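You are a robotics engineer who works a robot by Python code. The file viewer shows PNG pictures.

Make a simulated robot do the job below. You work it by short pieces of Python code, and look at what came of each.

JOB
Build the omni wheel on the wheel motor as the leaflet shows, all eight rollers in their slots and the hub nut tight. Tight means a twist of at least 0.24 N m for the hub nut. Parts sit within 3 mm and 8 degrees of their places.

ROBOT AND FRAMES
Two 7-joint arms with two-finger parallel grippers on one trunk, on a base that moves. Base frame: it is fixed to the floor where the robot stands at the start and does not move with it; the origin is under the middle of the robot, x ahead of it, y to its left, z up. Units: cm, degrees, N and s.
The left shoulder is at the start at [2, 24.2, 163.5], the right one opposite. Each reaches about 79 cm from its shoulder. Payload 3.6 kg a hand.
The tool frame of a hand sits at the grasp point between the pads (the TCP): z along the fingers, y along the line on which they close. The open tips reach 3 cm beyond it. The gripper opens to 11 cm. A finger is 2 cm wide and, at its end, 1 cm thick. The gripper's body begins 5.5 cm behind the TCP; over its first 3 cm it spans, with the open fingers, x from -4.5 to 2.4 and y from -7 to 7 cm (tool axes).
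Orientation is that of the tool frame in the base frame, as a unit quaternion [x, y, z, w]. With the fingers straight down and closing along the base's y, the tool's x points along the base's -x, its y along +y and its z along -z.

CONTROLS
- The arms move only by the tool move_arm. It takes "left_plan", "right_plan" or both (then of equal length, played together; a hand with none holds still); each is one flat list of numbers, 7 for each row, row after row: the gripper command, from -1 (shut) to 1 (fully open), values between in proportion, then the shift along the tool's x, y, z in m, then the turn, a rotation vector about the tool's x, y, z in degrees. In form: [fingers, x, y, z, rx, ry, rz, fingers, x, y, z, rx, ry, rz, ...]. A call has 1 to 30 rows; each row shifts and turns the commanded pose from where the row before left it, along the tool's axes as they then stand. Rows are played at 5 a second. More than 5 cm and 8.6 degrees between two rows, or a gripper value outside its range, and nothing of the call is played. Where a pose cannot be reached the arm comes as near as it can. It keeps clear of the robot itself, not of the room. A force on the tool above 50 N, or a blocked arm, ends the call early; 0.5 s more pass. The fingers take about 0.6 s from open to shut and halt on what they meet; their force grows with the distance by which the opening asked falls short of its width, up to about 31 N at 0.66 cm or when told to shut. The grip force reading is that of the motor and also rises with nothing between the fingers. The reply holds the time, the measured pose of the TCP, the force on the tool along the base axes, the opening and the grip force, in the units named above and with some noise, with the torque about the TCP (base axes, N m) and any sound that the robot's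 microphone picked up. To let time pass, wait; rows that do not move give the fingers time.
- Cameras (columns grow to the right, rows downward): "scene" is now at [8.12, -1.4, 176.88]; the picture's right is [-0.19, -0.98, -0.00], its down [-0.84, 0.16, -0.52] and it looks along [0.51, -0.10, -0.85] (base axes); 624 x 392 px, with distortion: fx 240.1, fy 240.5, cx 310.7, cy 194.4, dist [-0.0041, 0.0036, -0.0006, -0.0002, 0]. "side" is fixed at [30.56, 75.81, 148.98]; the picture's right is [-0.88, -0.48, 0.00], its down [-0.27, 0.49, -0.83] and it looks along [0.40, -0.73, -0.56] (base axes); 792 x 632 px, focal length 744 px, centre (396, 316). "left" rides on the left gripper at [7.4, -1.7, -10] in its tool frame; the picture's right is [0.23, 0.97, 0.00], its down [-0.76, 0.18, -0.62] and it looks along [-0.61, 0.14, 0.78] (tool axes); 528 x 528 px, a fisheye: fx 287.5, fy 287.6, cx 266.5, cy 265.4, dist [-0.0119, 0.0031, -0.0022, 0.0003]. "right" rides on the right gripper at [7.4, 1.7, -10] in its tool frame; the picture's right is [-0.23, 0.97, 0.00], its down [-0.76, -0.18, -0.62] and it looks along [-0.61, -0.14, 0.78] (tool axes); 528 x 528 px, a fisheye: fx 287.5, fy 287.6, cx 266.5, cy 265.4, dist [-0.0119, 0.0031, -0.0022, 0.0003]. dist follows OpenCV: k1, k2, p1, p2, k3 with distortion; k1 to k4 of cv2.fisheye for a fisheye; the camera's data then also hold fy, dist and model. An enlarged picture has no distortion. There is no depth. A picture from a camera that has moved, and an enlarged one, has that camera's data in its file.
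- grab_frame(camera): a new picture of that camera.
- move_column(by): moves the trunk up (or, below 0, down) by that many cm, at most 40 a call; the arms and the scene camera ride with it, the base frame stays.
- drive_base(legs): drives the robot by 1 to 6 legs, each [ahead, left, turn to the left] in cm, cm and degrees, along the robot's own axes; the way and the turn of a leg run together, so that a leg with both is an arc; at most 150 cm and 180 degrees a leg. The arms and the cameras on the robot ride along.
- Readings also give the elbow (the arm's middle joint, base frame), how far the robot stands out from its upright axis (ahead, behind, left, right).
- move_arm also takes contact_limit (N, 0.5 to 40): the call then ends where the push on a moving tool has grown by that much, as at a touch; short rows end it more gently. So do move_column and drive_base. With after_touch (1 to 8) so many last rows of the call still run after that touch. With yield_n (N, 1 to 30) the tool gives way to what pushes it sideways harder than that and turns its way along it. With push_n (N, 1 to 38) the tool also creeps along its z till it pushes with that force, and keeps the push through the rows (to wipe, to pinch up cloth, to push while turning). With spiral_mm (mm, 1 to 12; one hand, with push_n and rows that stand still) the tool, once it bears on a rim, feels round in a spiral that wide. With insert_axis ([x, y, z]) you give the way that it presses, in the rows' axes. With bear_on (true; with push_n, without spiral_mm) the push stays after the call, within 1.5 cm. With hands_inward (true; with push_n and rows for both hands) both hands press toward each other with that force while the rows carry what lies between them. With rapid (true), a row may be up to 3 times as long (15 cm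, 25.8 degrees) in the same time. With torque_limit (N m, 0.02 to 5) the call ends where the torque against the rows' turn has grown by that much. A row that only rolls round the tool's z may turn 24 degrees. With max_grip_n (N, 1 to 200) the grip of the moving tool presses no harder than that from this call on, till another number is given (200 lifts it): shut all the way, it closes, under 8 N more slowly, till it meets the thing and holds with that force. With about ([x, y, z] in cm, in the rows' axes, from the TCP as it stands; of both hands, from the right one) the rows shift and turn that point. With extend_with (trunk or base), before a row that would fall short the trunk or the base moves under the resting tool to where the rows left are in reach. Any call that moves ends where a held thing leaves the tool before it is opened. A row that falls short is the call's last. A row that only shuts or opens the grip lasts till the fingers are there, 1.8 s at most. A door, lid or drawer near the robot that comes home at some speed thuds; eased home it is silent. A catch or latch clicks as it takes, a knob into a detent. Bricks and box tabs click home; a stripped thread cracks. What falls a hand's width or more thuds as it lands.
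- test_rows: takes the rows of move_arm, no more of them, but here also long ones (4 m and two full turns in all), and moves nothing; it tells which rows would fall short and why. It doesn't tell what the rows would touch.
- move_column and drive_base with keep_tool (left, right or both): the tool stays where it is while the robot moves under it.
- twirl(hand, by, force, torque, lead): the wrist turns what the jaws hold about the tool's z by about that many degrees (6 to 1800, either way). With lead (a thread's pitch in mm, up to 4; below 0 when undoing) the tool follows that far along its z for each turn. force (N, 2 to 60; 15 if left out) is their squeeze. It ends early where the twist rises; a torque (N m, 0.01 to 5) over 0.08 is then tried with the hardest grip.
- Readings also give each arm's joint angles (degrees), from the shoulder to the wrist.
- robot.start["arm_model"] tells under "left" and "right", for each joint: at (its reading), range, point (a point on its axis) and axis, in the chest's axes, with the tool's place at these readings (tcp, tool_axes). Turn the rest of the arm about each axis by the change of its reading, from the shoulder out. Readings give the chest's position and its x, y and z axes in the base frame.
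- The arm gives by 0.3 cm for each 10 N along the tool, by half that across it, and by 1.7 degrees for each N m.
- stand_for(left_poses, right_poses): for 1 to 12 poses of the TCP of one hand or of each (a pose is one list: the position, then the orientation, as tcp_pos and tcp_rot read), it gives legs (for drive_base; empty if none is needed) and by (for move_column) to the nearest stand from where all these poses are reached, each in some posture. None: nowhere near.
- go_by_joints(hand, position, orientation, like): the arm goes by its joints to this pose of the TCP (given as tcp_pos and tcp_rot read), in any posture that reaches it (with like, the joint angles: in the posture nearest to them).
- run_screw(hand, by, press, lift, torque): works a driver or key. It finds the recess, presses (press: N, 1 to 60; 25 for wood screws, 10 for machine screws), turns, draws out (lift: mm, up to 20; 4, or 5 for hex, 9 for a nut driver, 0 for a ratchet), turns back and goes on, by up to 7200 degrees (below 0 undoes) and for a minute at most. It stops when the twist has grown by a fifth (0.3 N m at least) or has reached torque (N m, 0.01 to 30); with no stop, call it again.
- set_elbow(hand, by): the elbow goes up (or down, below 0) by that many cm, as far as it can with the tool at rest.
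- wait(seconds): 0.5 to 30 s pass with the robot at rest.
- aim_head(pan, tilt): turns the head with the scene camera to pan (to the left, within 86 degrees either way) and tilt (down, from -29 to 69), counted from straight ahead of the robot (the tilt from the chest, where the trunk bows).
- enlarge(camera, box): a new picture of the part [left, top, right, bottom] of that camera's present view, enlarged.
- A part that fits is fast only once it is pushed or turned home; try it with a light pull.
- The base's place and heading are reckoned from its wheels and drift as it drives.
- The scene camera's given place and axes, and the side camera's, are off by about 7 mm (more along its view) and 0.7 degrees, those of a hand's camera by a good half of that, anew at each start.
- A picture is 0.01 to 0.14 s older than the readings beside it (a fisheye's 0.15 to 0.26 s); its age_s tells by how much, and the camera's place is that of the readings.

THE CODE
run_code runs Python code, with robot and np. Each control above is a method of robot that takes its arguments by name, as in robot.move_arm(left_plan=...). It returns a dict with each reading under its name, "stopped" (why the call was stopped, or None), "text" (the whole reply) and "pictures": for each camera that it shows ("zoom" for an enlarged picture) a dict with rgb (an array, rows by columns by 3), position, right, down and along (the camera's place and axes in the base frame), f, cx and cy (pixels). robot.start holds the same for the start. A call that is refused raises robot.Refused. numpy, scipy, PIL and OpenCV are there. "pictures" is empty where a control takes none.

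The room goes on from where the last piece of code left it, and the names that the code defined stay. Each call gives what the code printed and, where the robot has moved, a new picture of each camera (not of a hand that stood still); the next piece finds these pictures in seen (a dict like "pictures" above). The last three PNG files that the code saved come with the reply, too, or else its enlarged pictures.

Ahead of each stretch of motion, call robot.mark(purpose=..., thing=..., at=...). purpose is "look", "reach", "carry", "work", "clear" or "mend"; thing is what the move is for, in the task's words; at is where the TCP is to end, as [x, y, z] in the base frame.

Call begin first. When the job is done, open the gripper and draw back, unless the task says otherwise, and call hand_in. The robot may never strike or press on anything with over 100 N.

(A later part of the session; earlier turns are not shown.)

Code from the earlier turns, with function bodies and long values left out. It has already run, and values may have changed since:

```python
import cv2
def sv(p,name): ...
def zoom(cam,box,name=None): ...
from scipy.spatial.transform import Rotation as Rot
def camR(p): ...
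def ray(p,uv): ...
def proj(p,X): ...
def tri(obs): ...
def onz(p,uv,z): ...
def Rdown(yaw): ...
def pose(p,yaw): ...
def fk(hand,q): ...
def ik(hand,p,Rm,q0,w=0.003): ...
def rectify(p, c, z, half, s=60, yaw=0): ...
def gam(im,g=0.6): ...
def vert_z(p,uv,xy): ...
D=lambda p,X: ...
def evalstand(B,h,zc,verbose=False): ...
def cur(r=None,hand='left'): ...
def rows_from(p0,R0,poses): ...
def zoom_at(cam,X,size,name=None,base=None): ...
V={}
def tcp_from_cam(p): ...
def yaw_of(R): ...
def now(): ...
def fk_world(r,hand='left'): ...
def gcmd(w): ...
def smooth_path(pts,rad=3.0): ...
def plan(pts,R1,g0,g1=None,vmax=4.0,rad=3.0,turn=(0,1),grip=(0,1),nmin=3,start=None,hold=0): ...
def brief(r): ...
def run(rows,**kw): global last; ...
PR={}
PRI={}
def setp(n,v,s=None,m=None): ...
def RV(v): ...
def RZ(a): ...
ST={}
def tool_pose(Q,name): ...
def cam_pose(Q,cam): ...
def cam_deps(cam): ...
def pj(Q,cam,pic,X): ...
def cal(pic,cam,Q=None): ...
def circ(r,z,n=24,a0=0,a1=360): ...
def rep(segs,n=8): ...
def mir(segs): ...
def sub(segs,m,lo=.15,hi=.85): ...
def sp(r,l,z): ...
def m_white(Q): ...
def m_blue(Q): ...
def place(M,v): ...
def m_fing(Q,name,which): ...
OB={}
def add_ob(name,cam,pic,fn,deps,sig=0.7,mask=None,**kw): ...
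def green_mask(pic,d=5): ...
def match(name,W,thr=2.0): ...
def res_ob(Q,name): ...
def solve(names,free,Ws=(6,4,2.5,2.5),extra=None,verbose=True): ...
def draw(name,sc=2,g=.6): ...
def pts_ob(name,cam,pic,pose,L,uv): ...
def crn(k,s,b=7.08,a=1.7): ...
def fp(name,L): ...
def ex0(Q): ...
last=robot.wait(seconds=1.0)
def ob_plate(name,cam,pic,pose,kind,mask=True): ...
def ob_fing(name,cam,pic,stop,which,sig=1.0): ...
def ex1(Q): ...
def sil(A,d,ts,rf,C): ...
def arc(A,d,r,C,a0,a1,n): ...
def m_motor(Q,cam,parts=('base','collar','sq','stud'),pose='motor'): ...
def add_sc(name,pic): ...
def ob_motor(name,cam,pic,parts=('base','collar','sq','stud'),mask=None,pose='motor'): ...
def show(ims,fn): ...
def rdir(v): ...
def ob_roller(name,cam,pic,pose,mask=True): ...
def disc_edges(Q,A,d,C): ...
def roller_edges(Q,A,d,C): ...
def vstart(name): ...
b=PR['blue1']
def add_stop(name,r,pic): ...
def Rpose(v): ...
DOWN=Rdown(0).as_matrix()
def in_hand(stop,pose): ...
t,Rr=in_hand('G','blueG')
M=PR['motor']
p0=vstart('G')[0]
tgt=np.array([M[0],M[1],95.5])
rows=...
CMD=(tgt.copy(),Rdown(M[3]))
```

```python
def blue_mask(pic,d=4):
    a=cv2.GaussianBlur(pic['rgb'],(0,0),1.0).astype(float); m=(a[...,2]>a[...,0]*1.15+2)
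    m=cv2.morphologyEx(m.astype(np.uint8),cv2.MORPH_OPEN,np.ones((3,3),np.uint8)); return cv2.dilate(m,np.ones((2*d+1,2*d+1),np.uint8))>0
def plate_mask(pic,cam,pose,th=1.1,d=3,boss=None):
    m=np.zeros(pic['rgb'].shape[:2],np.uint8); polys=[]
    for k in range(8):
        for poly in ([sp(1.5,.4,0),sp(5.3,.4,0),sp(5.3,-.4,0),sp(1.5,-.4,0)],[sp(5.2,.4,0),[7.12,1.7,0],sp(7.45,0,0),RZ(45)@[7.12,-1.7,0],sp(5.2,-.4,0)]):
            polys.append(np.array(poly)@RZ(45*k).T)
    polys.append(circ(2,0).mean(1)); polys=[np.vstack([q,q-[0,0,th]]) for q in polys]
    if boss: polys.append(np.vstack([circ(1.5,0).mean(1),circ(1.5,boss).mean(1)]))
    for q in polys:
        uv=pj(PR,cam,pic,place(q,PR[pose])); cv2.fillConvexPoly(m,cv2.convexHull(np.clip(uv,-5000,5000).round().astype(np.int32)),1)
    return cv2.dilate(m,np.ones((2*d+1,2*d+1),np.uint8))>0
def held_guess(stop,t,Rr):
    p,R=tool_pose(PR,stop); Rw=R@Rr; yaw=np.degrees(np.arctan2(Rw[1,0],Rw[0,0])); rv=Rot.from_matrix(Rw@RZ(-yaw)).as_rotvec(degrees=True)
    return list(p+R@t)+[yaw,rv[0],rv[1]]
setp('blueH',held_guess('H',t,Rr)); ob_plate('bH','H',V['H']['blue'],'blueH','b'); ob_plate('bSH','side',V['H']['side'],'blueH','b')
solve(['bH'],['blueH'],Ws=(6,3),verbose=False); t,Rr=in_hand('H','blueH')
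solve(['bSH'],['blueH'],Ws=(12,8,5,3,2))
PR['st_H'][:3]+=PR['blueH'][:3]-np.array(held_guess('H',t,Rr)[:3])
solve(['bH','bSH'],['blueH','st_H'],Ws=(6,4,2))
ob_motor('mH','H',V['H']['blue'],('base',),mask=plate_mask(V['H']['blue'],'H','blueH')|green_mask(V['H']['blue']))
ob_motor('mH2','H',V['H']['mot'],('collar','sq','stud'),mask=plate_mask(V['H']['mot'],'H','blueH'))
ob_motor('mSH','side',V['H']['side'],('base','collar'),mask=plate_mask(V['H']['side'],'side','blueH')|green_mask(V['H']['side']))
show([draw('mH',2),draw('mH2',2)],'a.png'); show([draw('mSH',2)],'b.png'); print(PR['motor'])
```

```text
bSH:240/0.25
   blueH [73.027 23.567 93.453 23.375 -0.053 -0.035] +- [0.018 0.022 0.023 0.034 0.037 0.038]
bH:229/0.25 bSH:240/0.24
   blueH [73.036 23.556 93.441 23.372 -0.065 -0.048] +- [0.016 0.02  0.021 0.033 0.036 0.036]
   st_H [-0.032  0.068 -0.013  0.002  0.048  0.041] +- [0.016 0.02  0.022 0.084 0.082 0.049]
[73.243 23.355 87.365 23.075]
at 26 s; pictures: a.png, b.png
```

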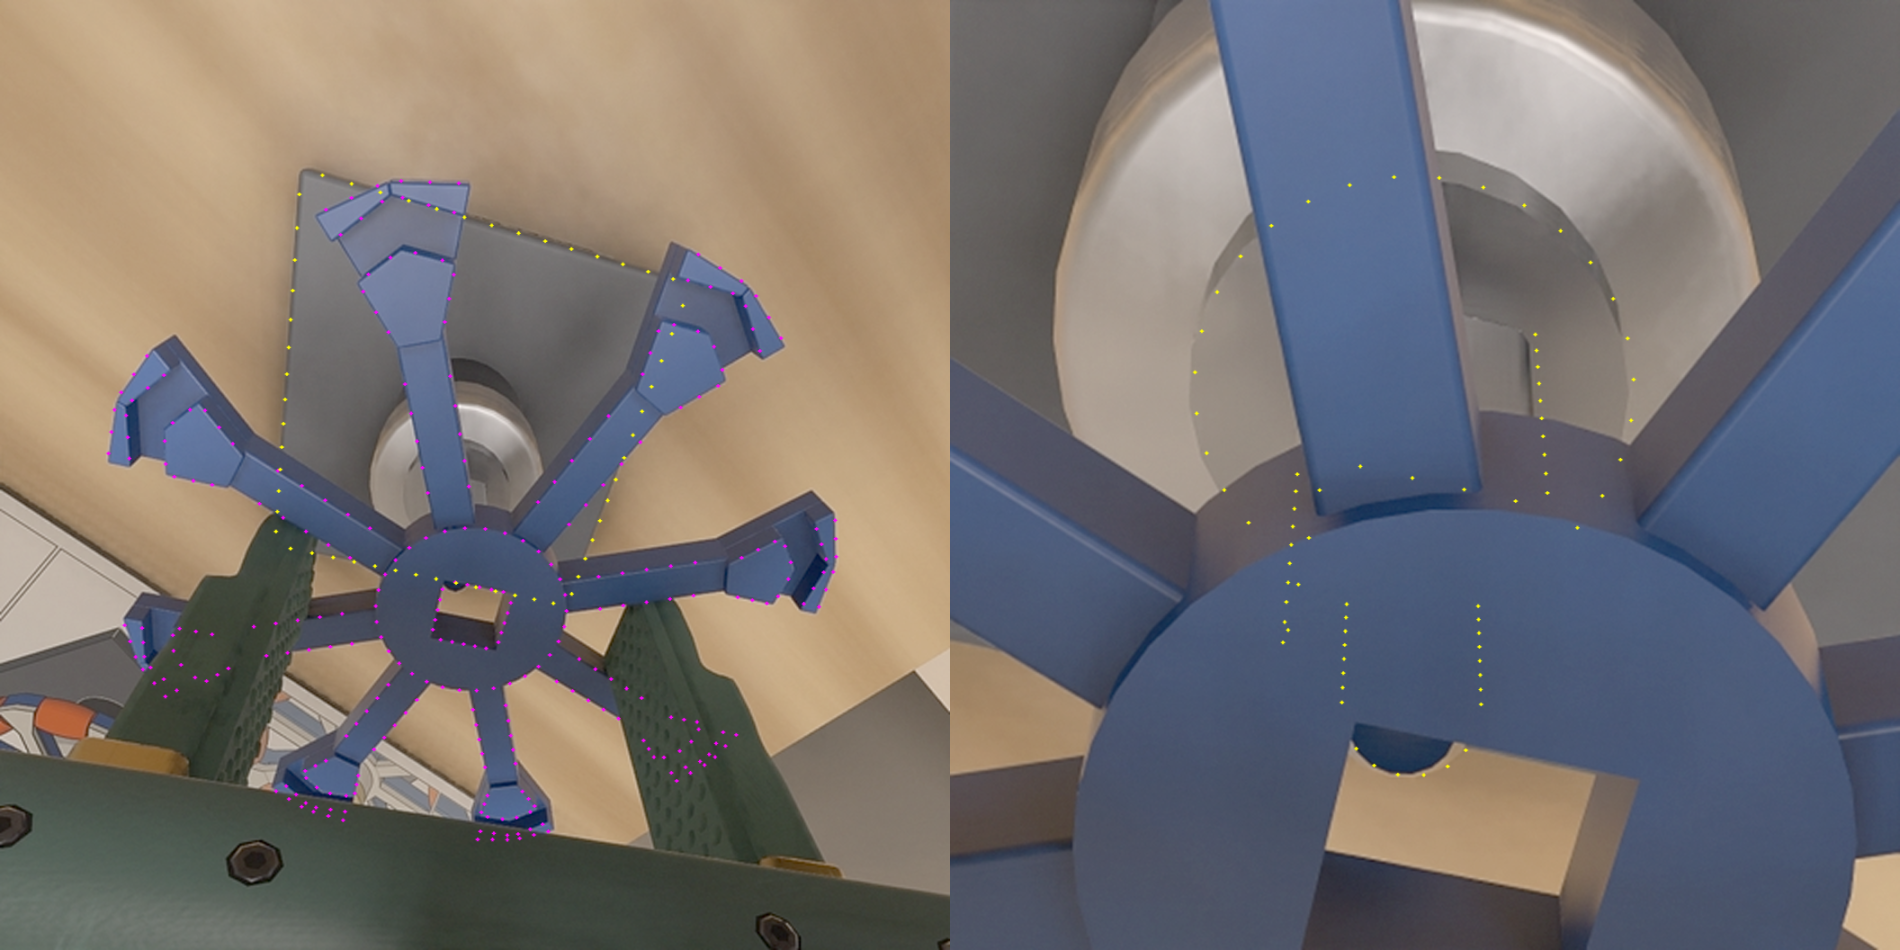

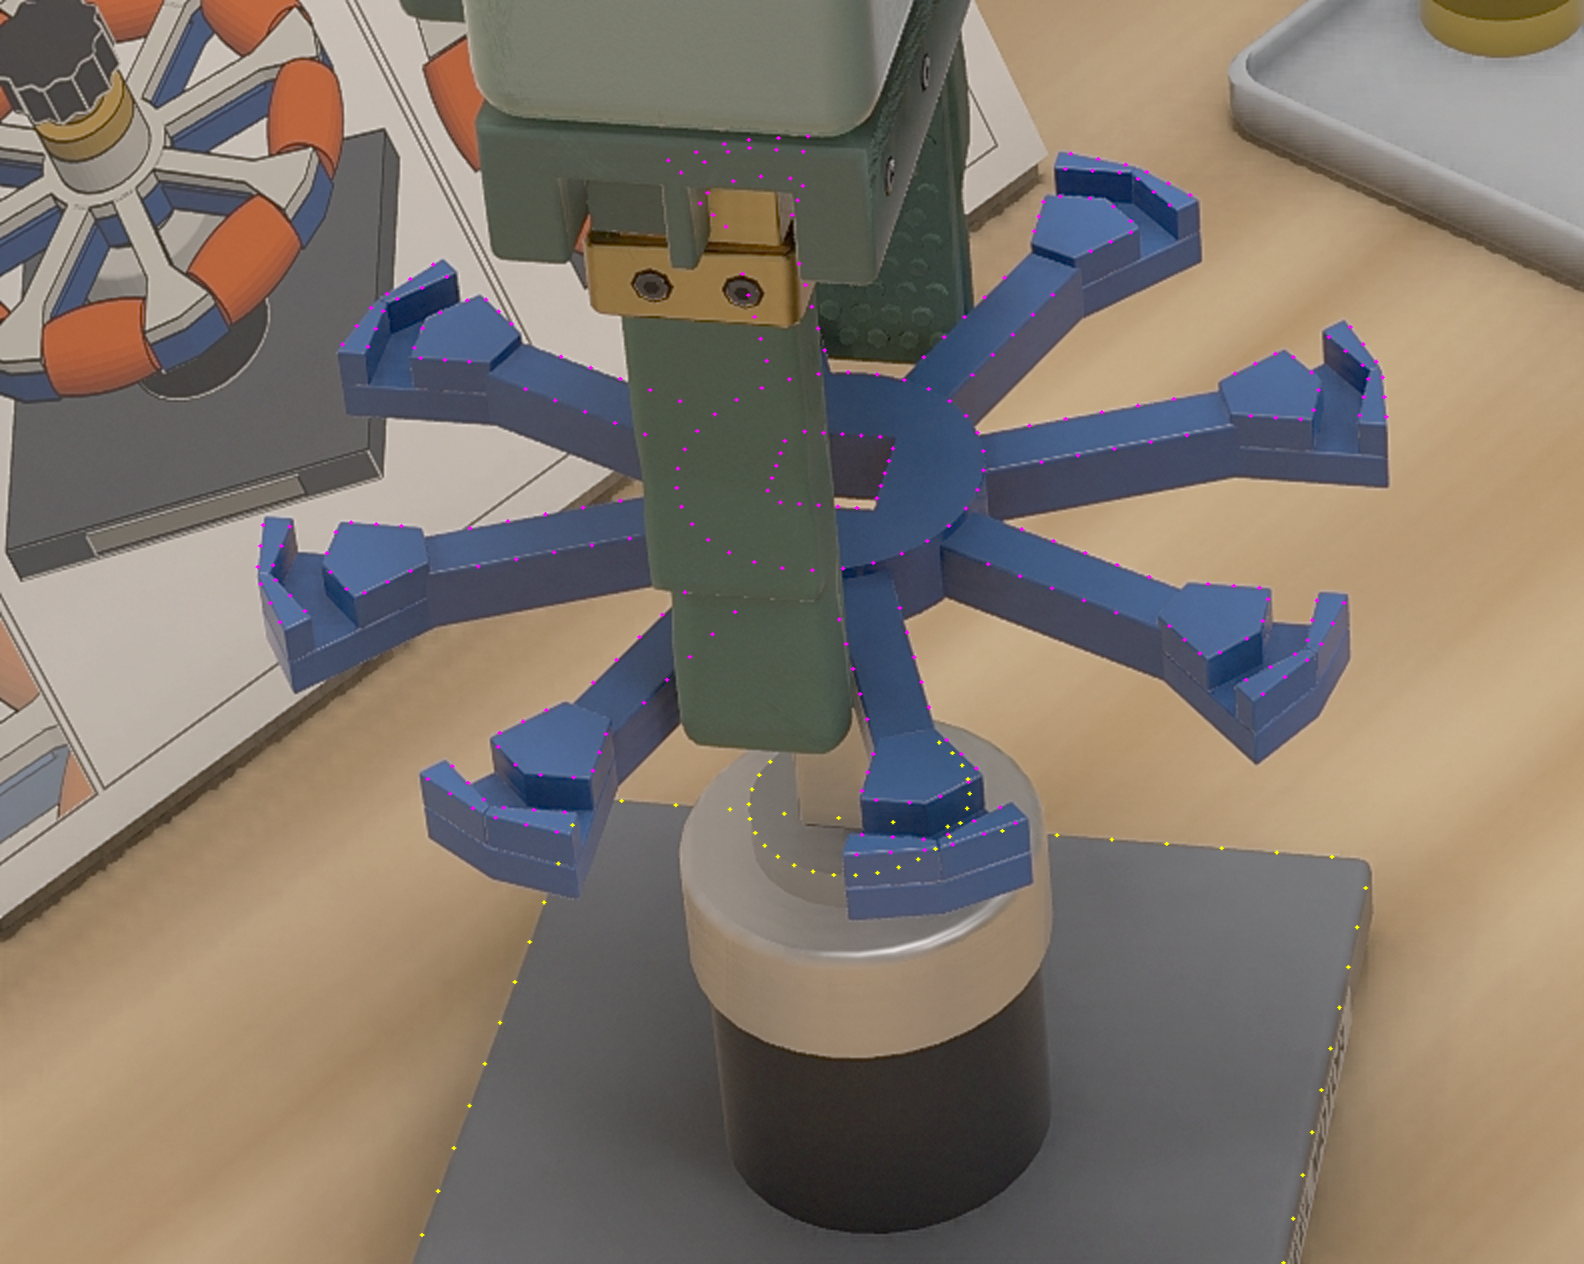

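```python
import time
OB.pop('tmp',None)
for k in 'ABCDEF': PRI['st_'+k]=(np.zeros(6),np.array([.08,.08,.08,.15,.15,.25]))
def exg(Q): return np.array([(Q['blue0'][2]-Q['blue1'][2])/.005]+[(Q['r%d'%i][2]-Q['r0'][2])/.01 for i in range(1,8)])
solve(['mH','mH2','bH','bSH'],['blueH','st_H'],Ws=(8,5,3),verbose=False)
t0=time.time()
allfree=sorted(set(d for o in OB.values() for d in o['deps']))
solve(list(OB),allfree,Ws=(4,2.5,2),extra=exg); print(time.time()-t0)
show([draw('mH',2),draw('mH2',2)],'a.png')
```

```text
wA:227/0.23 wD:232/0.24 wE:232/0.24 bA:177/0.23 bB:306/0.25 bC:305/0.25 bE:303/0.25 bS1:288/0.24 wS:231/0.24 bS:305/0.23 f0A:24/0.27 f1A:26/0.24 f0D:26/0.76 f1D:28/0.21 f0E:27/0.81 f1E:28/0.22 fSA:18/1.57 fSB:12/0.38 fSC:18/0.15 fSE:18/0.15 wc0:236/0.01 bc0:306/0.24 wc1:236/0.02 bc1:300/0.24 mS:125/0.26 mc0:128/0.26 mc1:127/0.26 rA0:49/0.23 rS0:50/0.02 rA1:49/0.23 rS1:50/0.05 rA2:50/0.24 rS2:50/0.02 rA3:50/0.25 rS3:50/0.03 rA4:50/0.25 rS4:50/0.01 rA5:50/0.23 rS5:50/0.24 rA6:50/0.02 rS6:50/0.24 rA7:50/0.01 rS7:50/0.02 aS:58/0.04 aE:55/0.03 aA:43/0.17 bF:252/0.25 bG:238/0.24 bSG:247/0.24 bH:229/0.25 bSH:241/0.23 mH:20/0.22 mH2:18/0.24 mSH:37/0.25
   blue0 [ 71.648 -30.881  81.488  -4.141] +- [0.031 0.032 0.044 0.069]
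   blue1 [ 68.69  -30.324  81.488  -5.1  ] +- [0.031 0.032 0.044 0.07 ]
   blueG [ 68.682 -30.28   81.494  -5.06    0.072   0.031] +- [0.033 0.049 0.049 0.076 0.034 0.035]
   blueH [73.073 23.486 93.493 23.288 -0.03  -0.021] +- [0.06  0.064 0.044 0.073 0.033 0.035]
   db [ 1.692  7.106  7.431  0.391 -0.205  0.724  2.002  6.097  6.719 -0.016] +- [0.002 0.009 0.01  0.001 0.003 0.002 0.003 0.008 0.009 0.002]
   df [0.994 3.001 0.091] +- [0.003 0.03  0.007]
   dm [ 5.986 -6.115  1.497  0.672  2.791  0.392  4.432] +- [0.008 0.011 0.003 0.002 0.013 0.004 0.013]
   dr [1.199 0.977 1.603 0.2   2.15 ] +- [0.002 0.003 0.003 0.2   0.2  ]
   dw [1.689 7.103 7.429 0.392 1.329 0.72  1.502] +- [0.003 0.01  0.01  0.002 0.004 0.003 0.003]
   dwa [1.496 0.555 0.799] +- [0.003 0.004 0.006]
   he [ 0.109 -0.145 -0.162 -0.441 -0.104 -0.386] +- [0.015 0.016 0.035 0.038 0.049 0.051]
   motor [73.306 23.259 87.394 23.01 ] +- [0.06  0.064 0.044 0.076]
   r0 [59.967 -1.424 81.528 -6.196  0.013] +- [0.039 0.04  0.044 0.243 0.158]
   r1 [59.474 -6.01  81.524 -6.337 -0.007] +- [0.036 0.037 0.044 0.256 0.16 ]
   r2 [ 58.98  -10.591  81.523  -6.342  -0.055] +- [0.034 0.035 0.044 0.263 0.162]
   r3 [ 58.482 -15.165  81.529  -6.199  -0.045] +- [0.033 0.034 0.044 0.276 0.165]
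   r4 [ 57.987 -19.744  81.533  -6.293   0.007] +- [0.032 0.033 0.044 0.287 0.167]
   r5 [ 57.493 -24.323  81.533  -6.187   0.014] +- [0.032 0.034 0.044 0.303 0.169]
   r6 [ 57.001 -28.909  81.53   -6.118   0.031] +- [0.034 0.036 0.044 0.321 0.171]
   r7 [ 56.507 -33.485  81.529  -6.072  -0.011] +- [0.035 0.039 0.044 0.329 0.17 ]
   sc0 [-0.278 -0.533 -0.046 -0.154  0.018  0.733] +- [0.143 0.134 0.146 0.046 0.071 0.071]
   sc1 [-0.424 -0.568 -0.114 -0.133 -0.04   0.739] +- [0.114 0.111 0.118 0.037 0.061 0.071]
   side [ 0.428 -0.48  -0.252  0.09   0.068  0.525] +- [0.126 0.135 0.09  0.013 0.014 0.066]
   st_A [ 0.049 -0.053 -0.013  0.041  0.158 -0.225] +- [0.032 0.033 0.03  0.044 0.052 0.069]
   st_B [ 0.003 -0.021 -0.112  0.048  0.133 -0.117] +- [0.032 0.037 0.031 0.081 0.062 0.075]
   st_C [ 0.012 -0.056 -0.032  0.007 -0.148 -0.054] +- [0.032 0.037 0.03  0.082 0.06  0.076]
   st_D [-0.007  0.047  0.112 -0.113 -0.041 -0.119] +- [0.034 0.033 0.036 0.06  0.066 0.076]
   st_E [-0.012 -0.022  0.027 -0.152 -0.05  -0.06 ] +- [0.031 0.032 0.029 0.044 0.056 0.069]
   st_F [-0.053  0.081  0.003 -0.127 -0.029  0.445] +- [0.03  0.032 0.031 0.075 0.078 0.077]
   st_G [-0.001  0.036 -0.007 -0.021 -0.034  0.008] +- [0.033 0.049 0.039 0.08  0.083 0.082]
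   st_H [ 0.013  0.004  0.024 -0.032  0.185 -0.079] +- [0.06  0.064 0.032 0.066 0.062 0.081]
   washer [80.088 -5.103 81.173] +- [0.039 0.038 0.044]
   white [ 69.622 -11.959  80.844  -5.702] +- [0.031 0.032 0.044 0.067]
5.645759344100952
at 26 s; pictures: a.png
```

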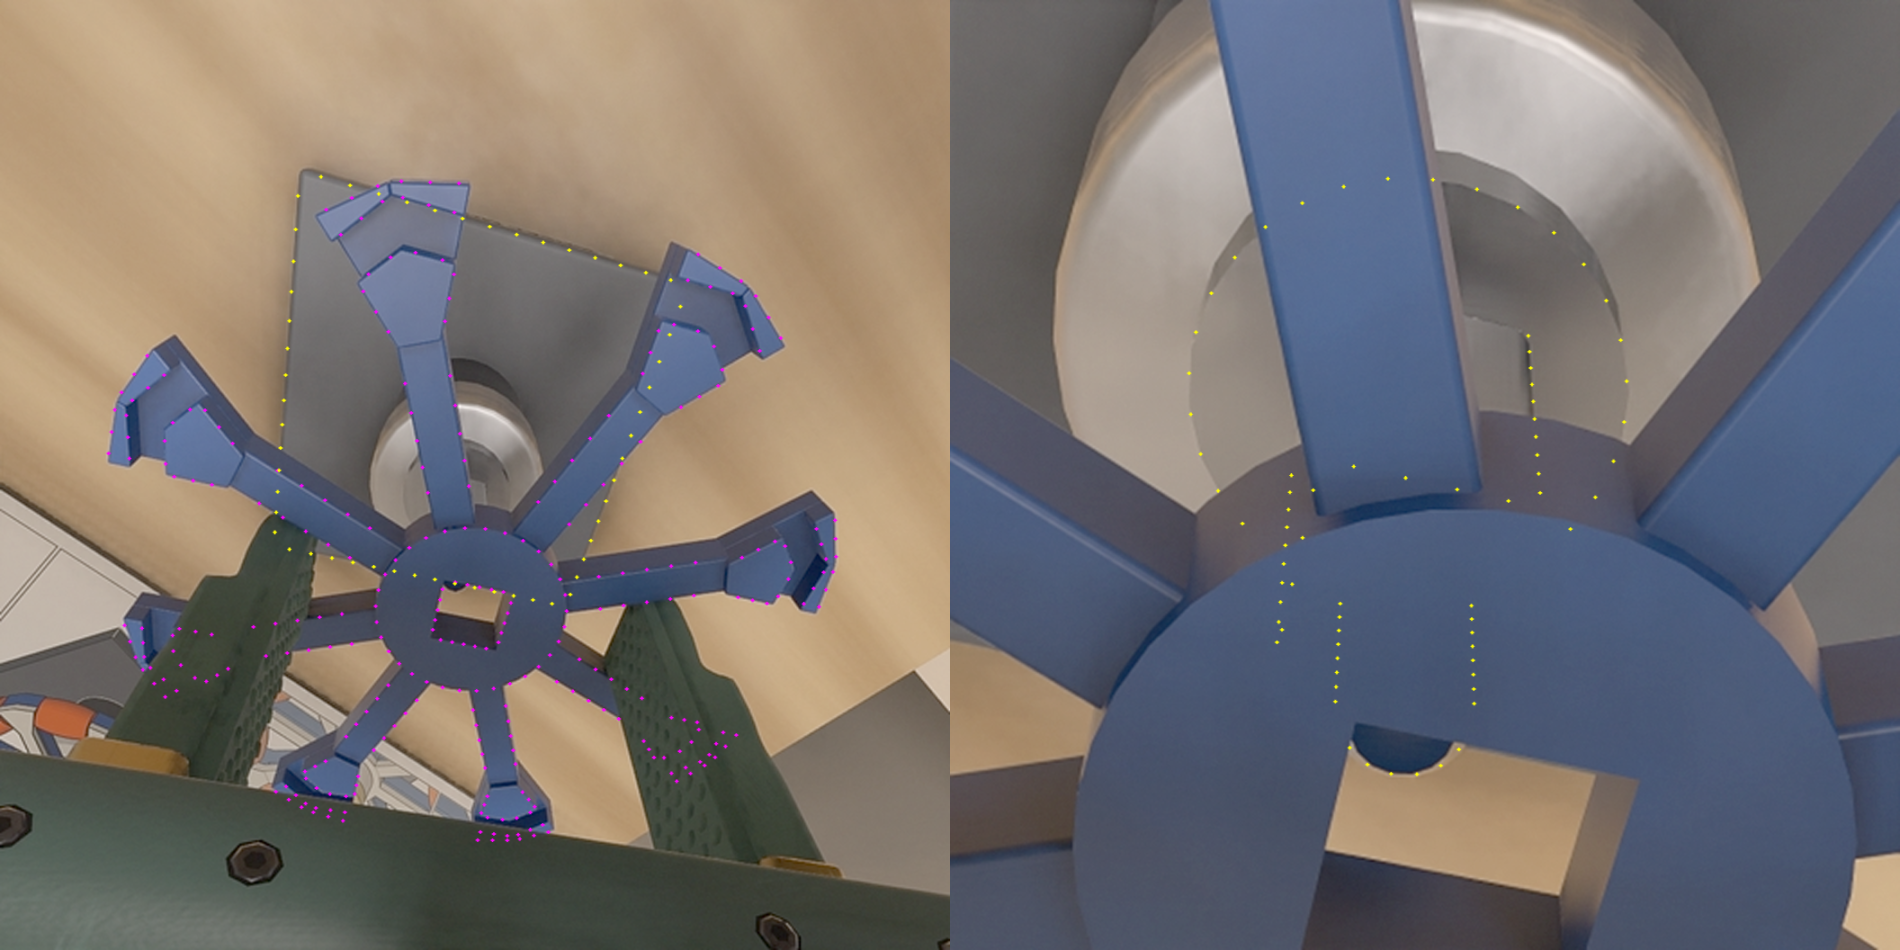

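```python
def rel(steps,g,**kw):
    # steps: list of (dx,dy,dz,dyaw) world increments, one row each
    global CMD
    p,R=CMD; poses=[]
    for i,s in enumerate(steps):
        p=p+np.array(s[:3],float); rv=[0,0,s[3]] if len(s)==4 else (s[3:] if len(s)==6 else [0,0,0]); R=Rot.from_rotvec(rv,degrees=True)*R
        poses.append((g[i] if hasattr(g,'__len__') else g,p,R))
    r=run(rows_from(CMD[0],CMD[1],poses),**kw); CMD=(p,R); return r
M=PR['motor']; d=M[:3]-PR['blueH'][:3]; dy=M[3]-PR['blueH'][3]
CMD=(vstart('H')[0],Rdown(23.2))
robot.mark(purpose='carry',thing='blue wheel plate',at=[round(M[0],2),round(M[1],2),90.5])
rel([(d[0]*.7,d[1]*.7,-.15,dy),(d[0]*.3,d[1]*.3,-.3,0),(0,0,-.6,0),(0,0,-.55,0),(0,0,-.3,0),(0,0,0,0)],-1,contact_limit=6)
def look_blue(k,prev):
    p=cur()[0]
    V[k]=dict(r=last,blue=zoom_at('left',p+[-1,-.4,-3],290),mot=zoom_at('left',[M[0],M[1],90.3],100),side=zoom_at('side',[M[0],M[1],89],180))
    add_stop(k,last,V[k]['blue']); t,Rr=in_hand(prev,'blue'+prev); setp('blue'+k,held_guess(k,t,Rr))
    ob_plate('b'+k,k,V[k]['blue'],'blue'+k,'b'); ob_plate('bS'+k,'side',V[k]['side'],'blue'+k,'b')
    solve(['bS'+k],['blue'+k],Ws=(10,6,3),verbose=False)
    PR['st_'+k][:3]+=PR['blue'+k][:3]-np.array(held_guess(k,t,Rr)[:3])
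    solve(['b'+k,'bS'+k],['blue'+k,'st_'+k],Ws=(6,4,2))
look_blue('I','H')
ob_plate('bI2','I',V['I']['mot'],'blueI','b'); ob_motor('mI2','I',V['I']['mot'],('collar','stud'))
show([draw('mI2',2),draw('bSI',1)],'a.png'); print(PR['blueI'][:4]-M)
```

```text
t 28.1 stopped None | tcp [73.26, 23.17, 93.5] cam-tcp [73.3  23.26 93.76] ypr [22.81  0.14  0.32] | F [-0.2, 1.1, -2.1] T [-0.02, 0.0, 0.03] w 6.73 gf 20.5 | q [15.1, 80.0, -26.3, 82.0, 107.4, -87.5, 64.8] chest [21.99, -21.32, 127.46]
   > left joints allow a turn about the tool's z of: [240.0, -100.0]
bI:230/0.23 bSI:238/0.24
   blueI [73.327 23.236 91.642 22.797 -0.044 -0.01 ] +- [0.016 0.02  0.022 0.034 0.037 0.037]
   st_I [ 0.032  0.028  0.032 -0.052  0.025 -0.098] +- [0.016 0.02  0.023 0.085 0.082 0.05 ]
[ 0.022 -0.023  4.248 -0.213]
at 28 s; pictures: scene, left, side, a.png
```

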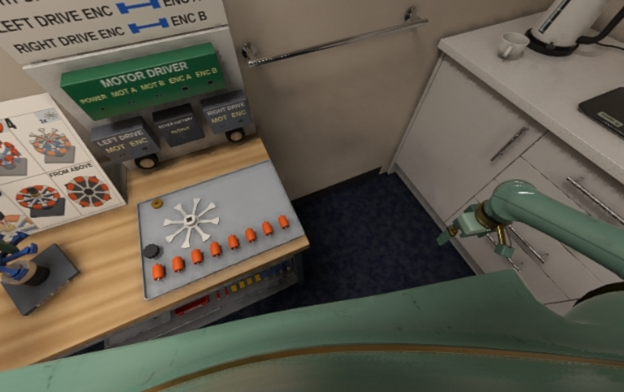

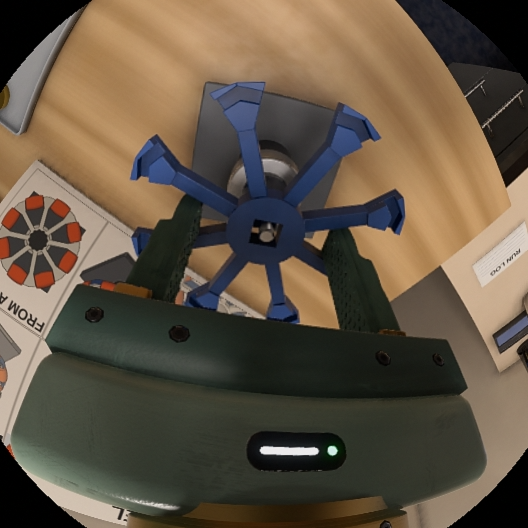

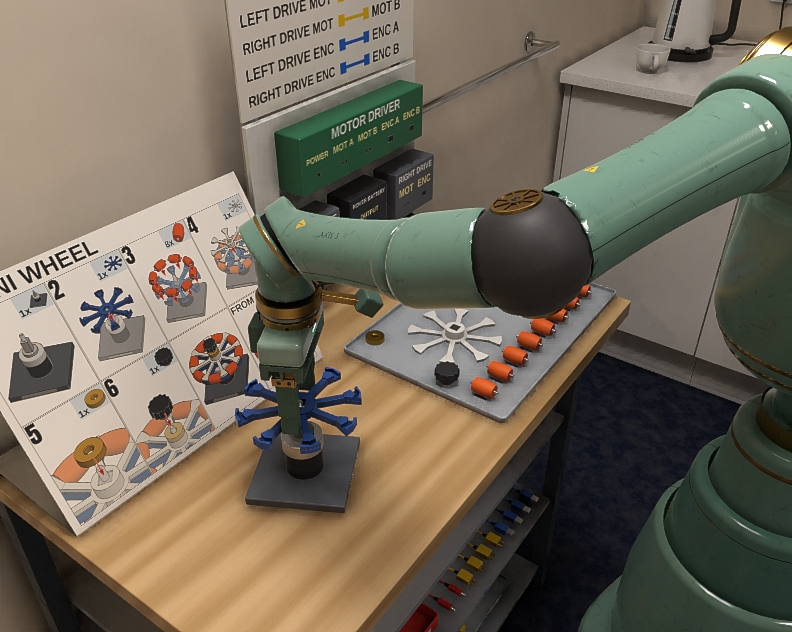

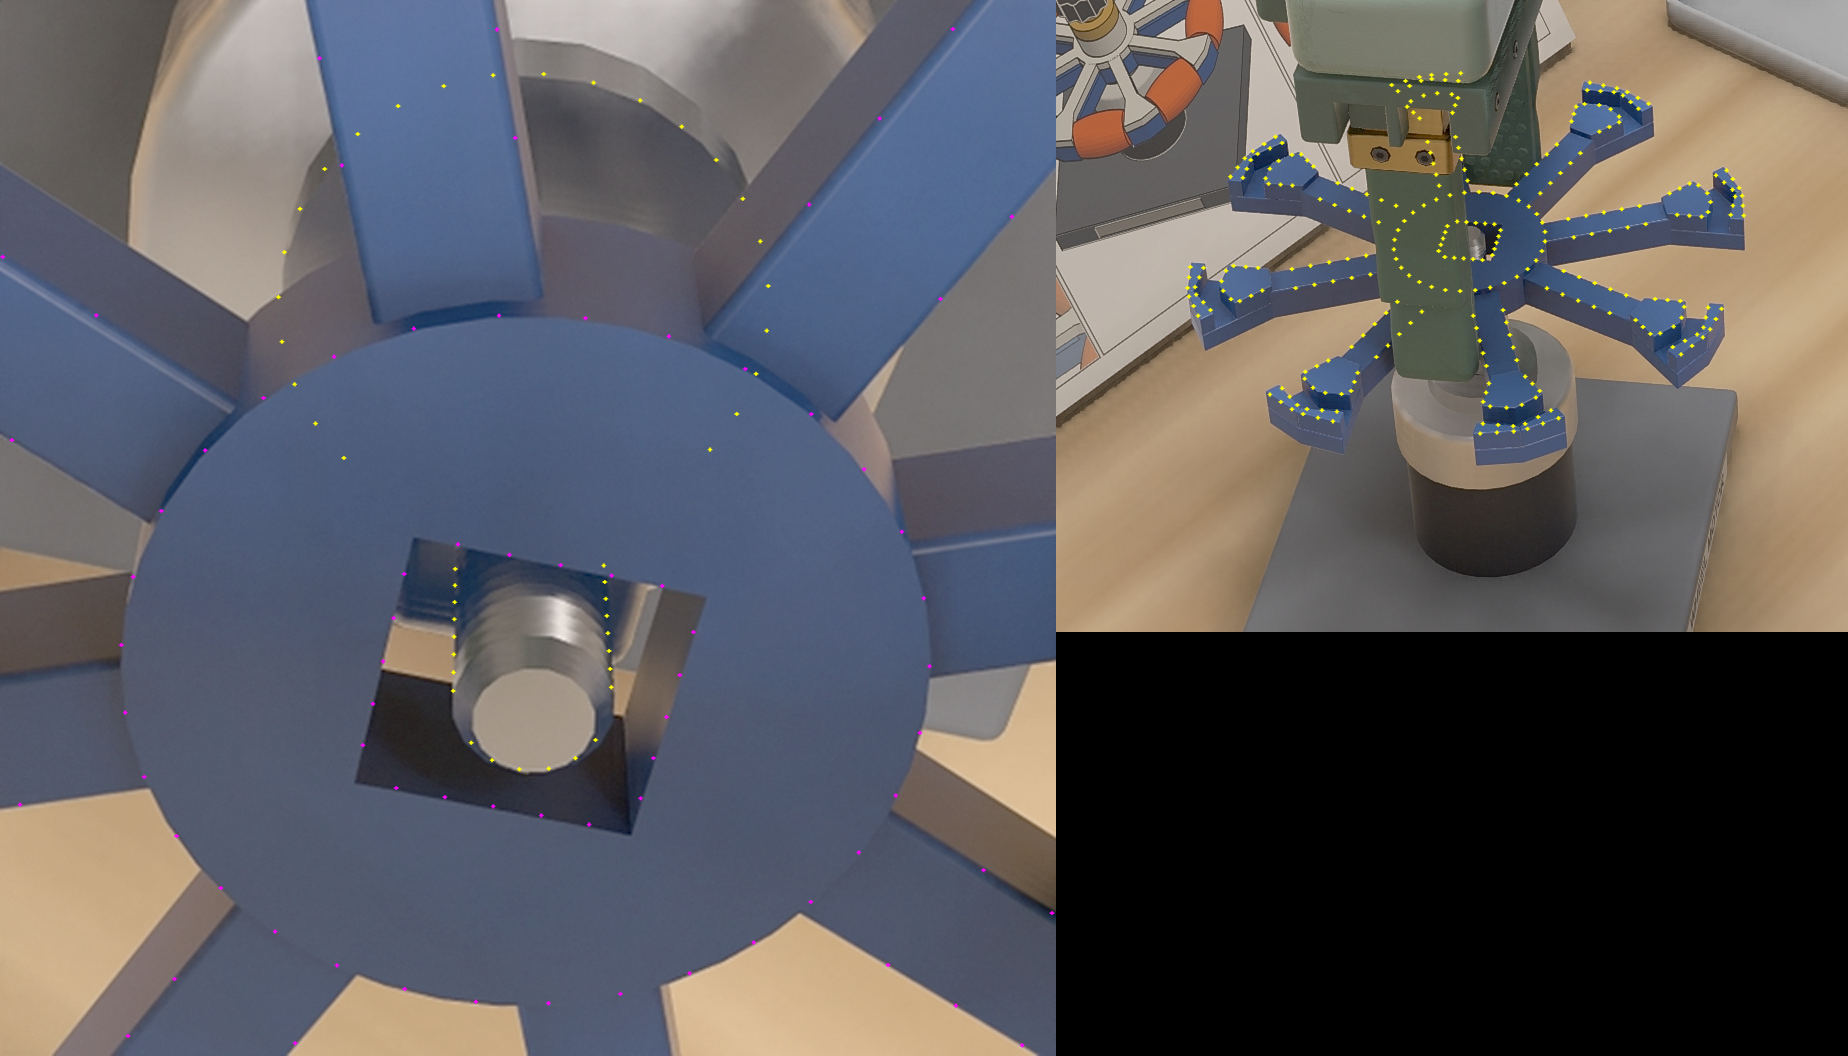

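```python
rel([(-.018,.018,-.2,0),(0,0,-.2,0),(0,0,-.25,0)]+[(0,0,-.45,0)]*4+[(0,0,-.35,0),(0,0,-.25,0),(0,0,-.15,0),(0,0,-.08,0),(0,0,0,0)],-1,contact_limit=6)
look_blue('J','I'); print(PR['blueJ'][:4]-M); print(in_hand('J','blueJ')[0])
show([draw('bJ',1),draw('bSJ',1)],'a.png')
```

```text
t 33.0 stopped None | tcp [73.21, 23.13, 90.49] cam-tcp [73.28 23.19 90.56] ypr [22.73  0.19  0.37] | F [0.2, 2.0, 2.1] T [0.08, 0.01, -0.01] w 6.73 gf 20.0 | q [15.3, 75.7, -27.2, 78.6, 103.3, -85.5, 62.8] chest [21.97, -21.32, 127.46]
   > left joints allow a turn about the tool's z of: [230.0, -110.0]
bJ:229/0.25 bSJ:236/0.24
   blueJ [73.317 23.226 88.515 22.845  0.077 -0.034] +- [0.016 0.02  0.023 0.034 0.038 0.04 ]
   st_J [ 0.059  0.069  0.009 -0.019  0.005 -0.078] +- [0.016 0.02  0.024 0.085 0.081 0.05 ]
[ 0.011 -0.033  1.122 -0.165]
[-0.011 -0.023  2.017]
at 33 s; pictures: scene, left, side, a.png
```

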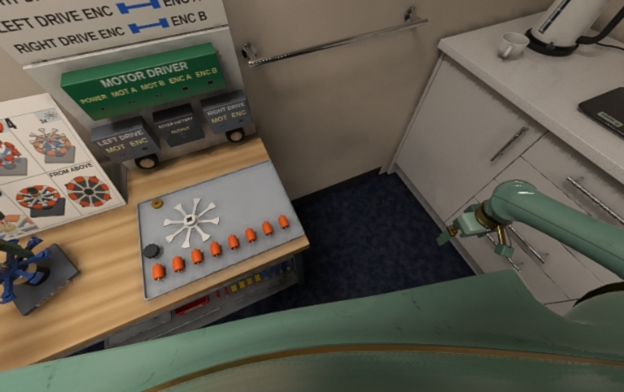

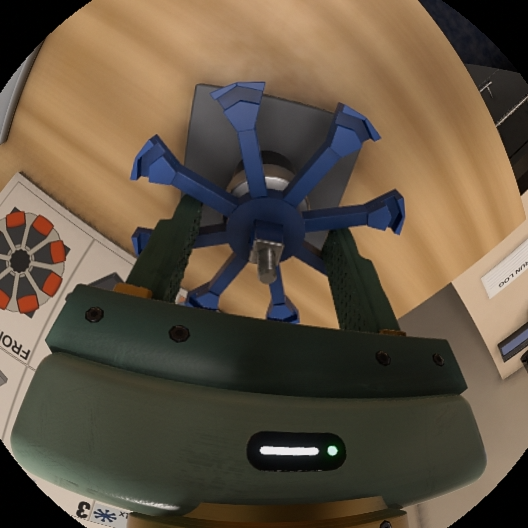

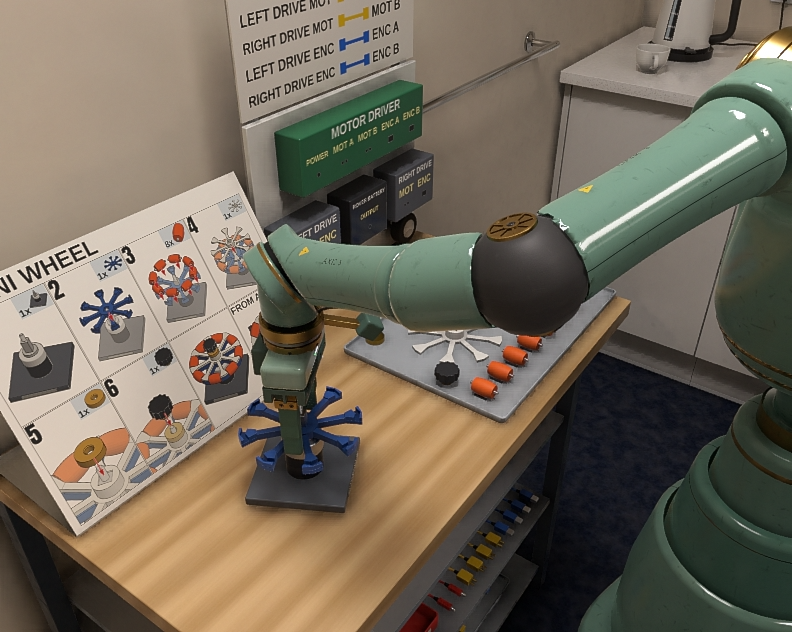

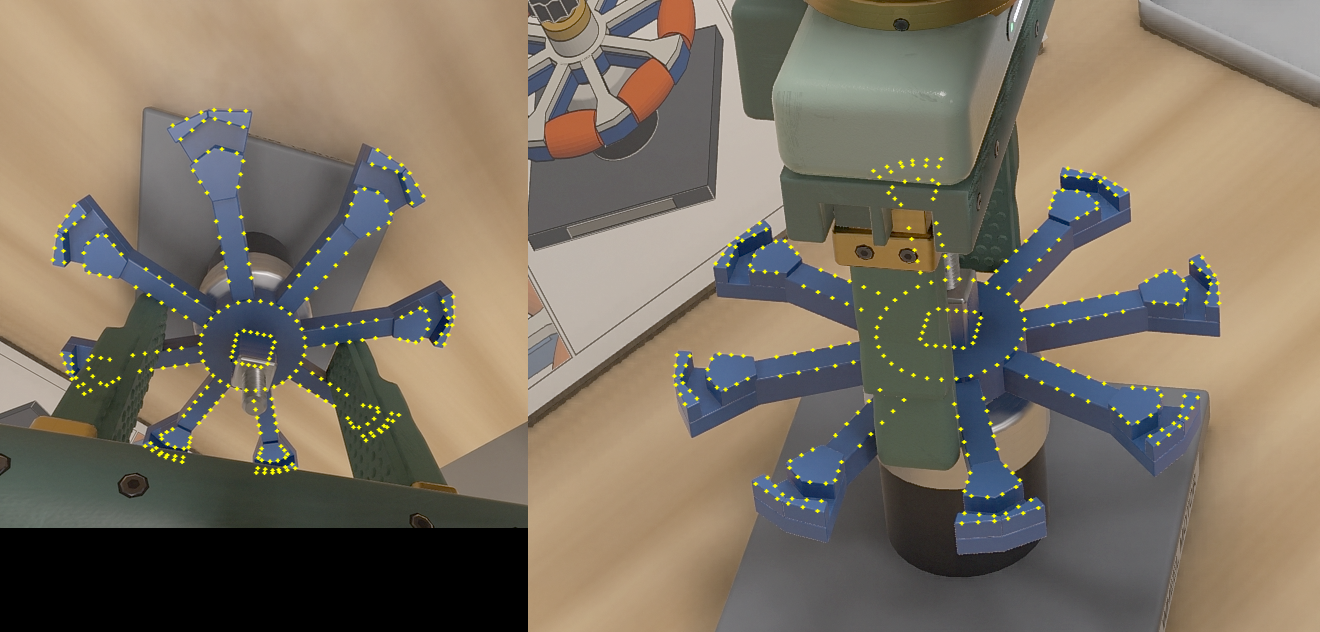

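```python
def goto(pts,yaw,g0,g1=None,kw={},**k):
    global CMD
    R1=Rdown(yaw); rows=plan(pts,R1,g0,g1,start=CMD,**k)
    tr=robot.test_rows(left_plan=rows)['text']
    if 'every row' not in tr: raise RuntimeError(tr)
    r=run(rows,**kw); CMD=(np.array(pts[-1],float),R1)
    if r['stopped']: raise RuntimeError(r['stopped'])
    return r
def grip(g,**kw): return run([g,0,0,0,0,0,0],**kw)
print(CMD[0],yaw_of(CMD[1]))
robot.mark(purpose='clear',thing='blue wheel plate',at=(CMD[0]+[0,0,6]).round(2).tolist())
grip(gcmd(8.5))
r0=PR['r0']; hov=r0[:3]+[0,0,5.2]
robot.mark(purpose='reach',thing='first roller',at=(r0[:3]+[0,0,2.5]).round(2).tolist())
p0=CMD[0]
goto([[p0[0],p0[1],97.5],[hov[0]+.5,hov[1]+1,95],hov],-6.2,gcmd(8.5),gcmd(3.6),vmax=4.0,rad=[2.2,6],turn=(.2,.85),grip=(.35,1),hold=1)
def look_pick(i,k):
    X=PR['r%d'%i][:3]
    V[k]=dict(r=last,rol=zoom_at('left',X,170),side=zoom_at('side',X+[0,0,1.5],132))
    add_stop(k,last,V[k]['rol'])
    ob_roller('rh'+k,k,V[k]['rol'],'r%d'%i); ob_roller('rs'+k,'side',V[k]['side'],'r%d'%i)
    old=PR['r%d'%i].copy()
    solve(['rh'+k],['st_'+k],Ws=(14,8,4),verbose=False)
    PRI['r%d'%i]=(old,np.array([.3,.3,.02,3,.2]))
    solve(['rh'+k,'rs'+k],['st_'+k,'r%d'%i],Ws=(5,3,2))
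    print('roller moved',PR['r%d'%i]-old,'tool',vstart(k)[0],yaw_of(vstart(k)[1]),'cmd',CMD[0])
look_pick(0,'P0')
zw=zoom_at('side',M[:3]+[0,0,0],170); setp('wheel',PR['blueJ']); ob_plate('wheelS','side',zw,'wheel','b'); solve(['wheelS'],['wheel'],Ws=(5,3,2))
show([draw('rhP0',1),draw('rsP0',1)],'a.png'); show([draw('wheelS',2)],'b.png')
```

```text
[73.282 23.283 90.33 ] [22.922  0.    -0.   ]
t 34.0 stopped None | tcp [73.25, 23.08, 90.44] cam-tcp [73.32 23.15 90.51] ypr [22.71  0.21  0.35] | F [0.1, 0.9, -0.7] T [0.0, 0.01, 0.01] w 8.57 gf 0.0 | q [15.4, 75.7, -27.3, 78.5, 103.3, -85.6, 62.8] chest [21.98, -21.33, 127.46]
   > left joints allow a turn about the tool's z of: [230.0, -110.0]
t 37.1 stopped None | tcp [59.96, -1.47, 86.89] cam-tcp [59.92 -1.55 86.92] ypr [-6.02 -0.02  0.24] | F [0.0, -0.7, 1.5] T [-0.03, 0.0, 0.01] w 3.52 gf 0.2 | q [13.9, 59.3, -38.6, 119.6, 81.8, -101.9, 90.5] chest [22.01, -21.3, 127.61]
   > left joints allow a turn about the tool's z of: [260.0, -80.0]
rhP0:50/0.20 rsP0:39/0.05
   st_P0 [-0.057  0.036 -0.074  0.016  0.062 -0.023] +- [0.018 0.025 0.03  0.148 0.139 0.201]
   r0 [59.972 -1.427 81.527 -6.033 -0.047] +- [0.01  0.022 0.018 0.206 0.153]
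roller moved [ 0.005 -0.003 -0.001  0.164 -0.06 ] tool [59.886 -1.473 86.829] [-6.012  0.042  0.306] cmd [59.967 -1.424 86.728]
wheelS:294/0.24
   wheel [73.324 23.215 88.501 22.86   0.033 -0.021] +- [0.017 0.02  0.024 0.028 0.035 0.035]
at 37 s; pictures: scene, left, side, a.png, b.png
```

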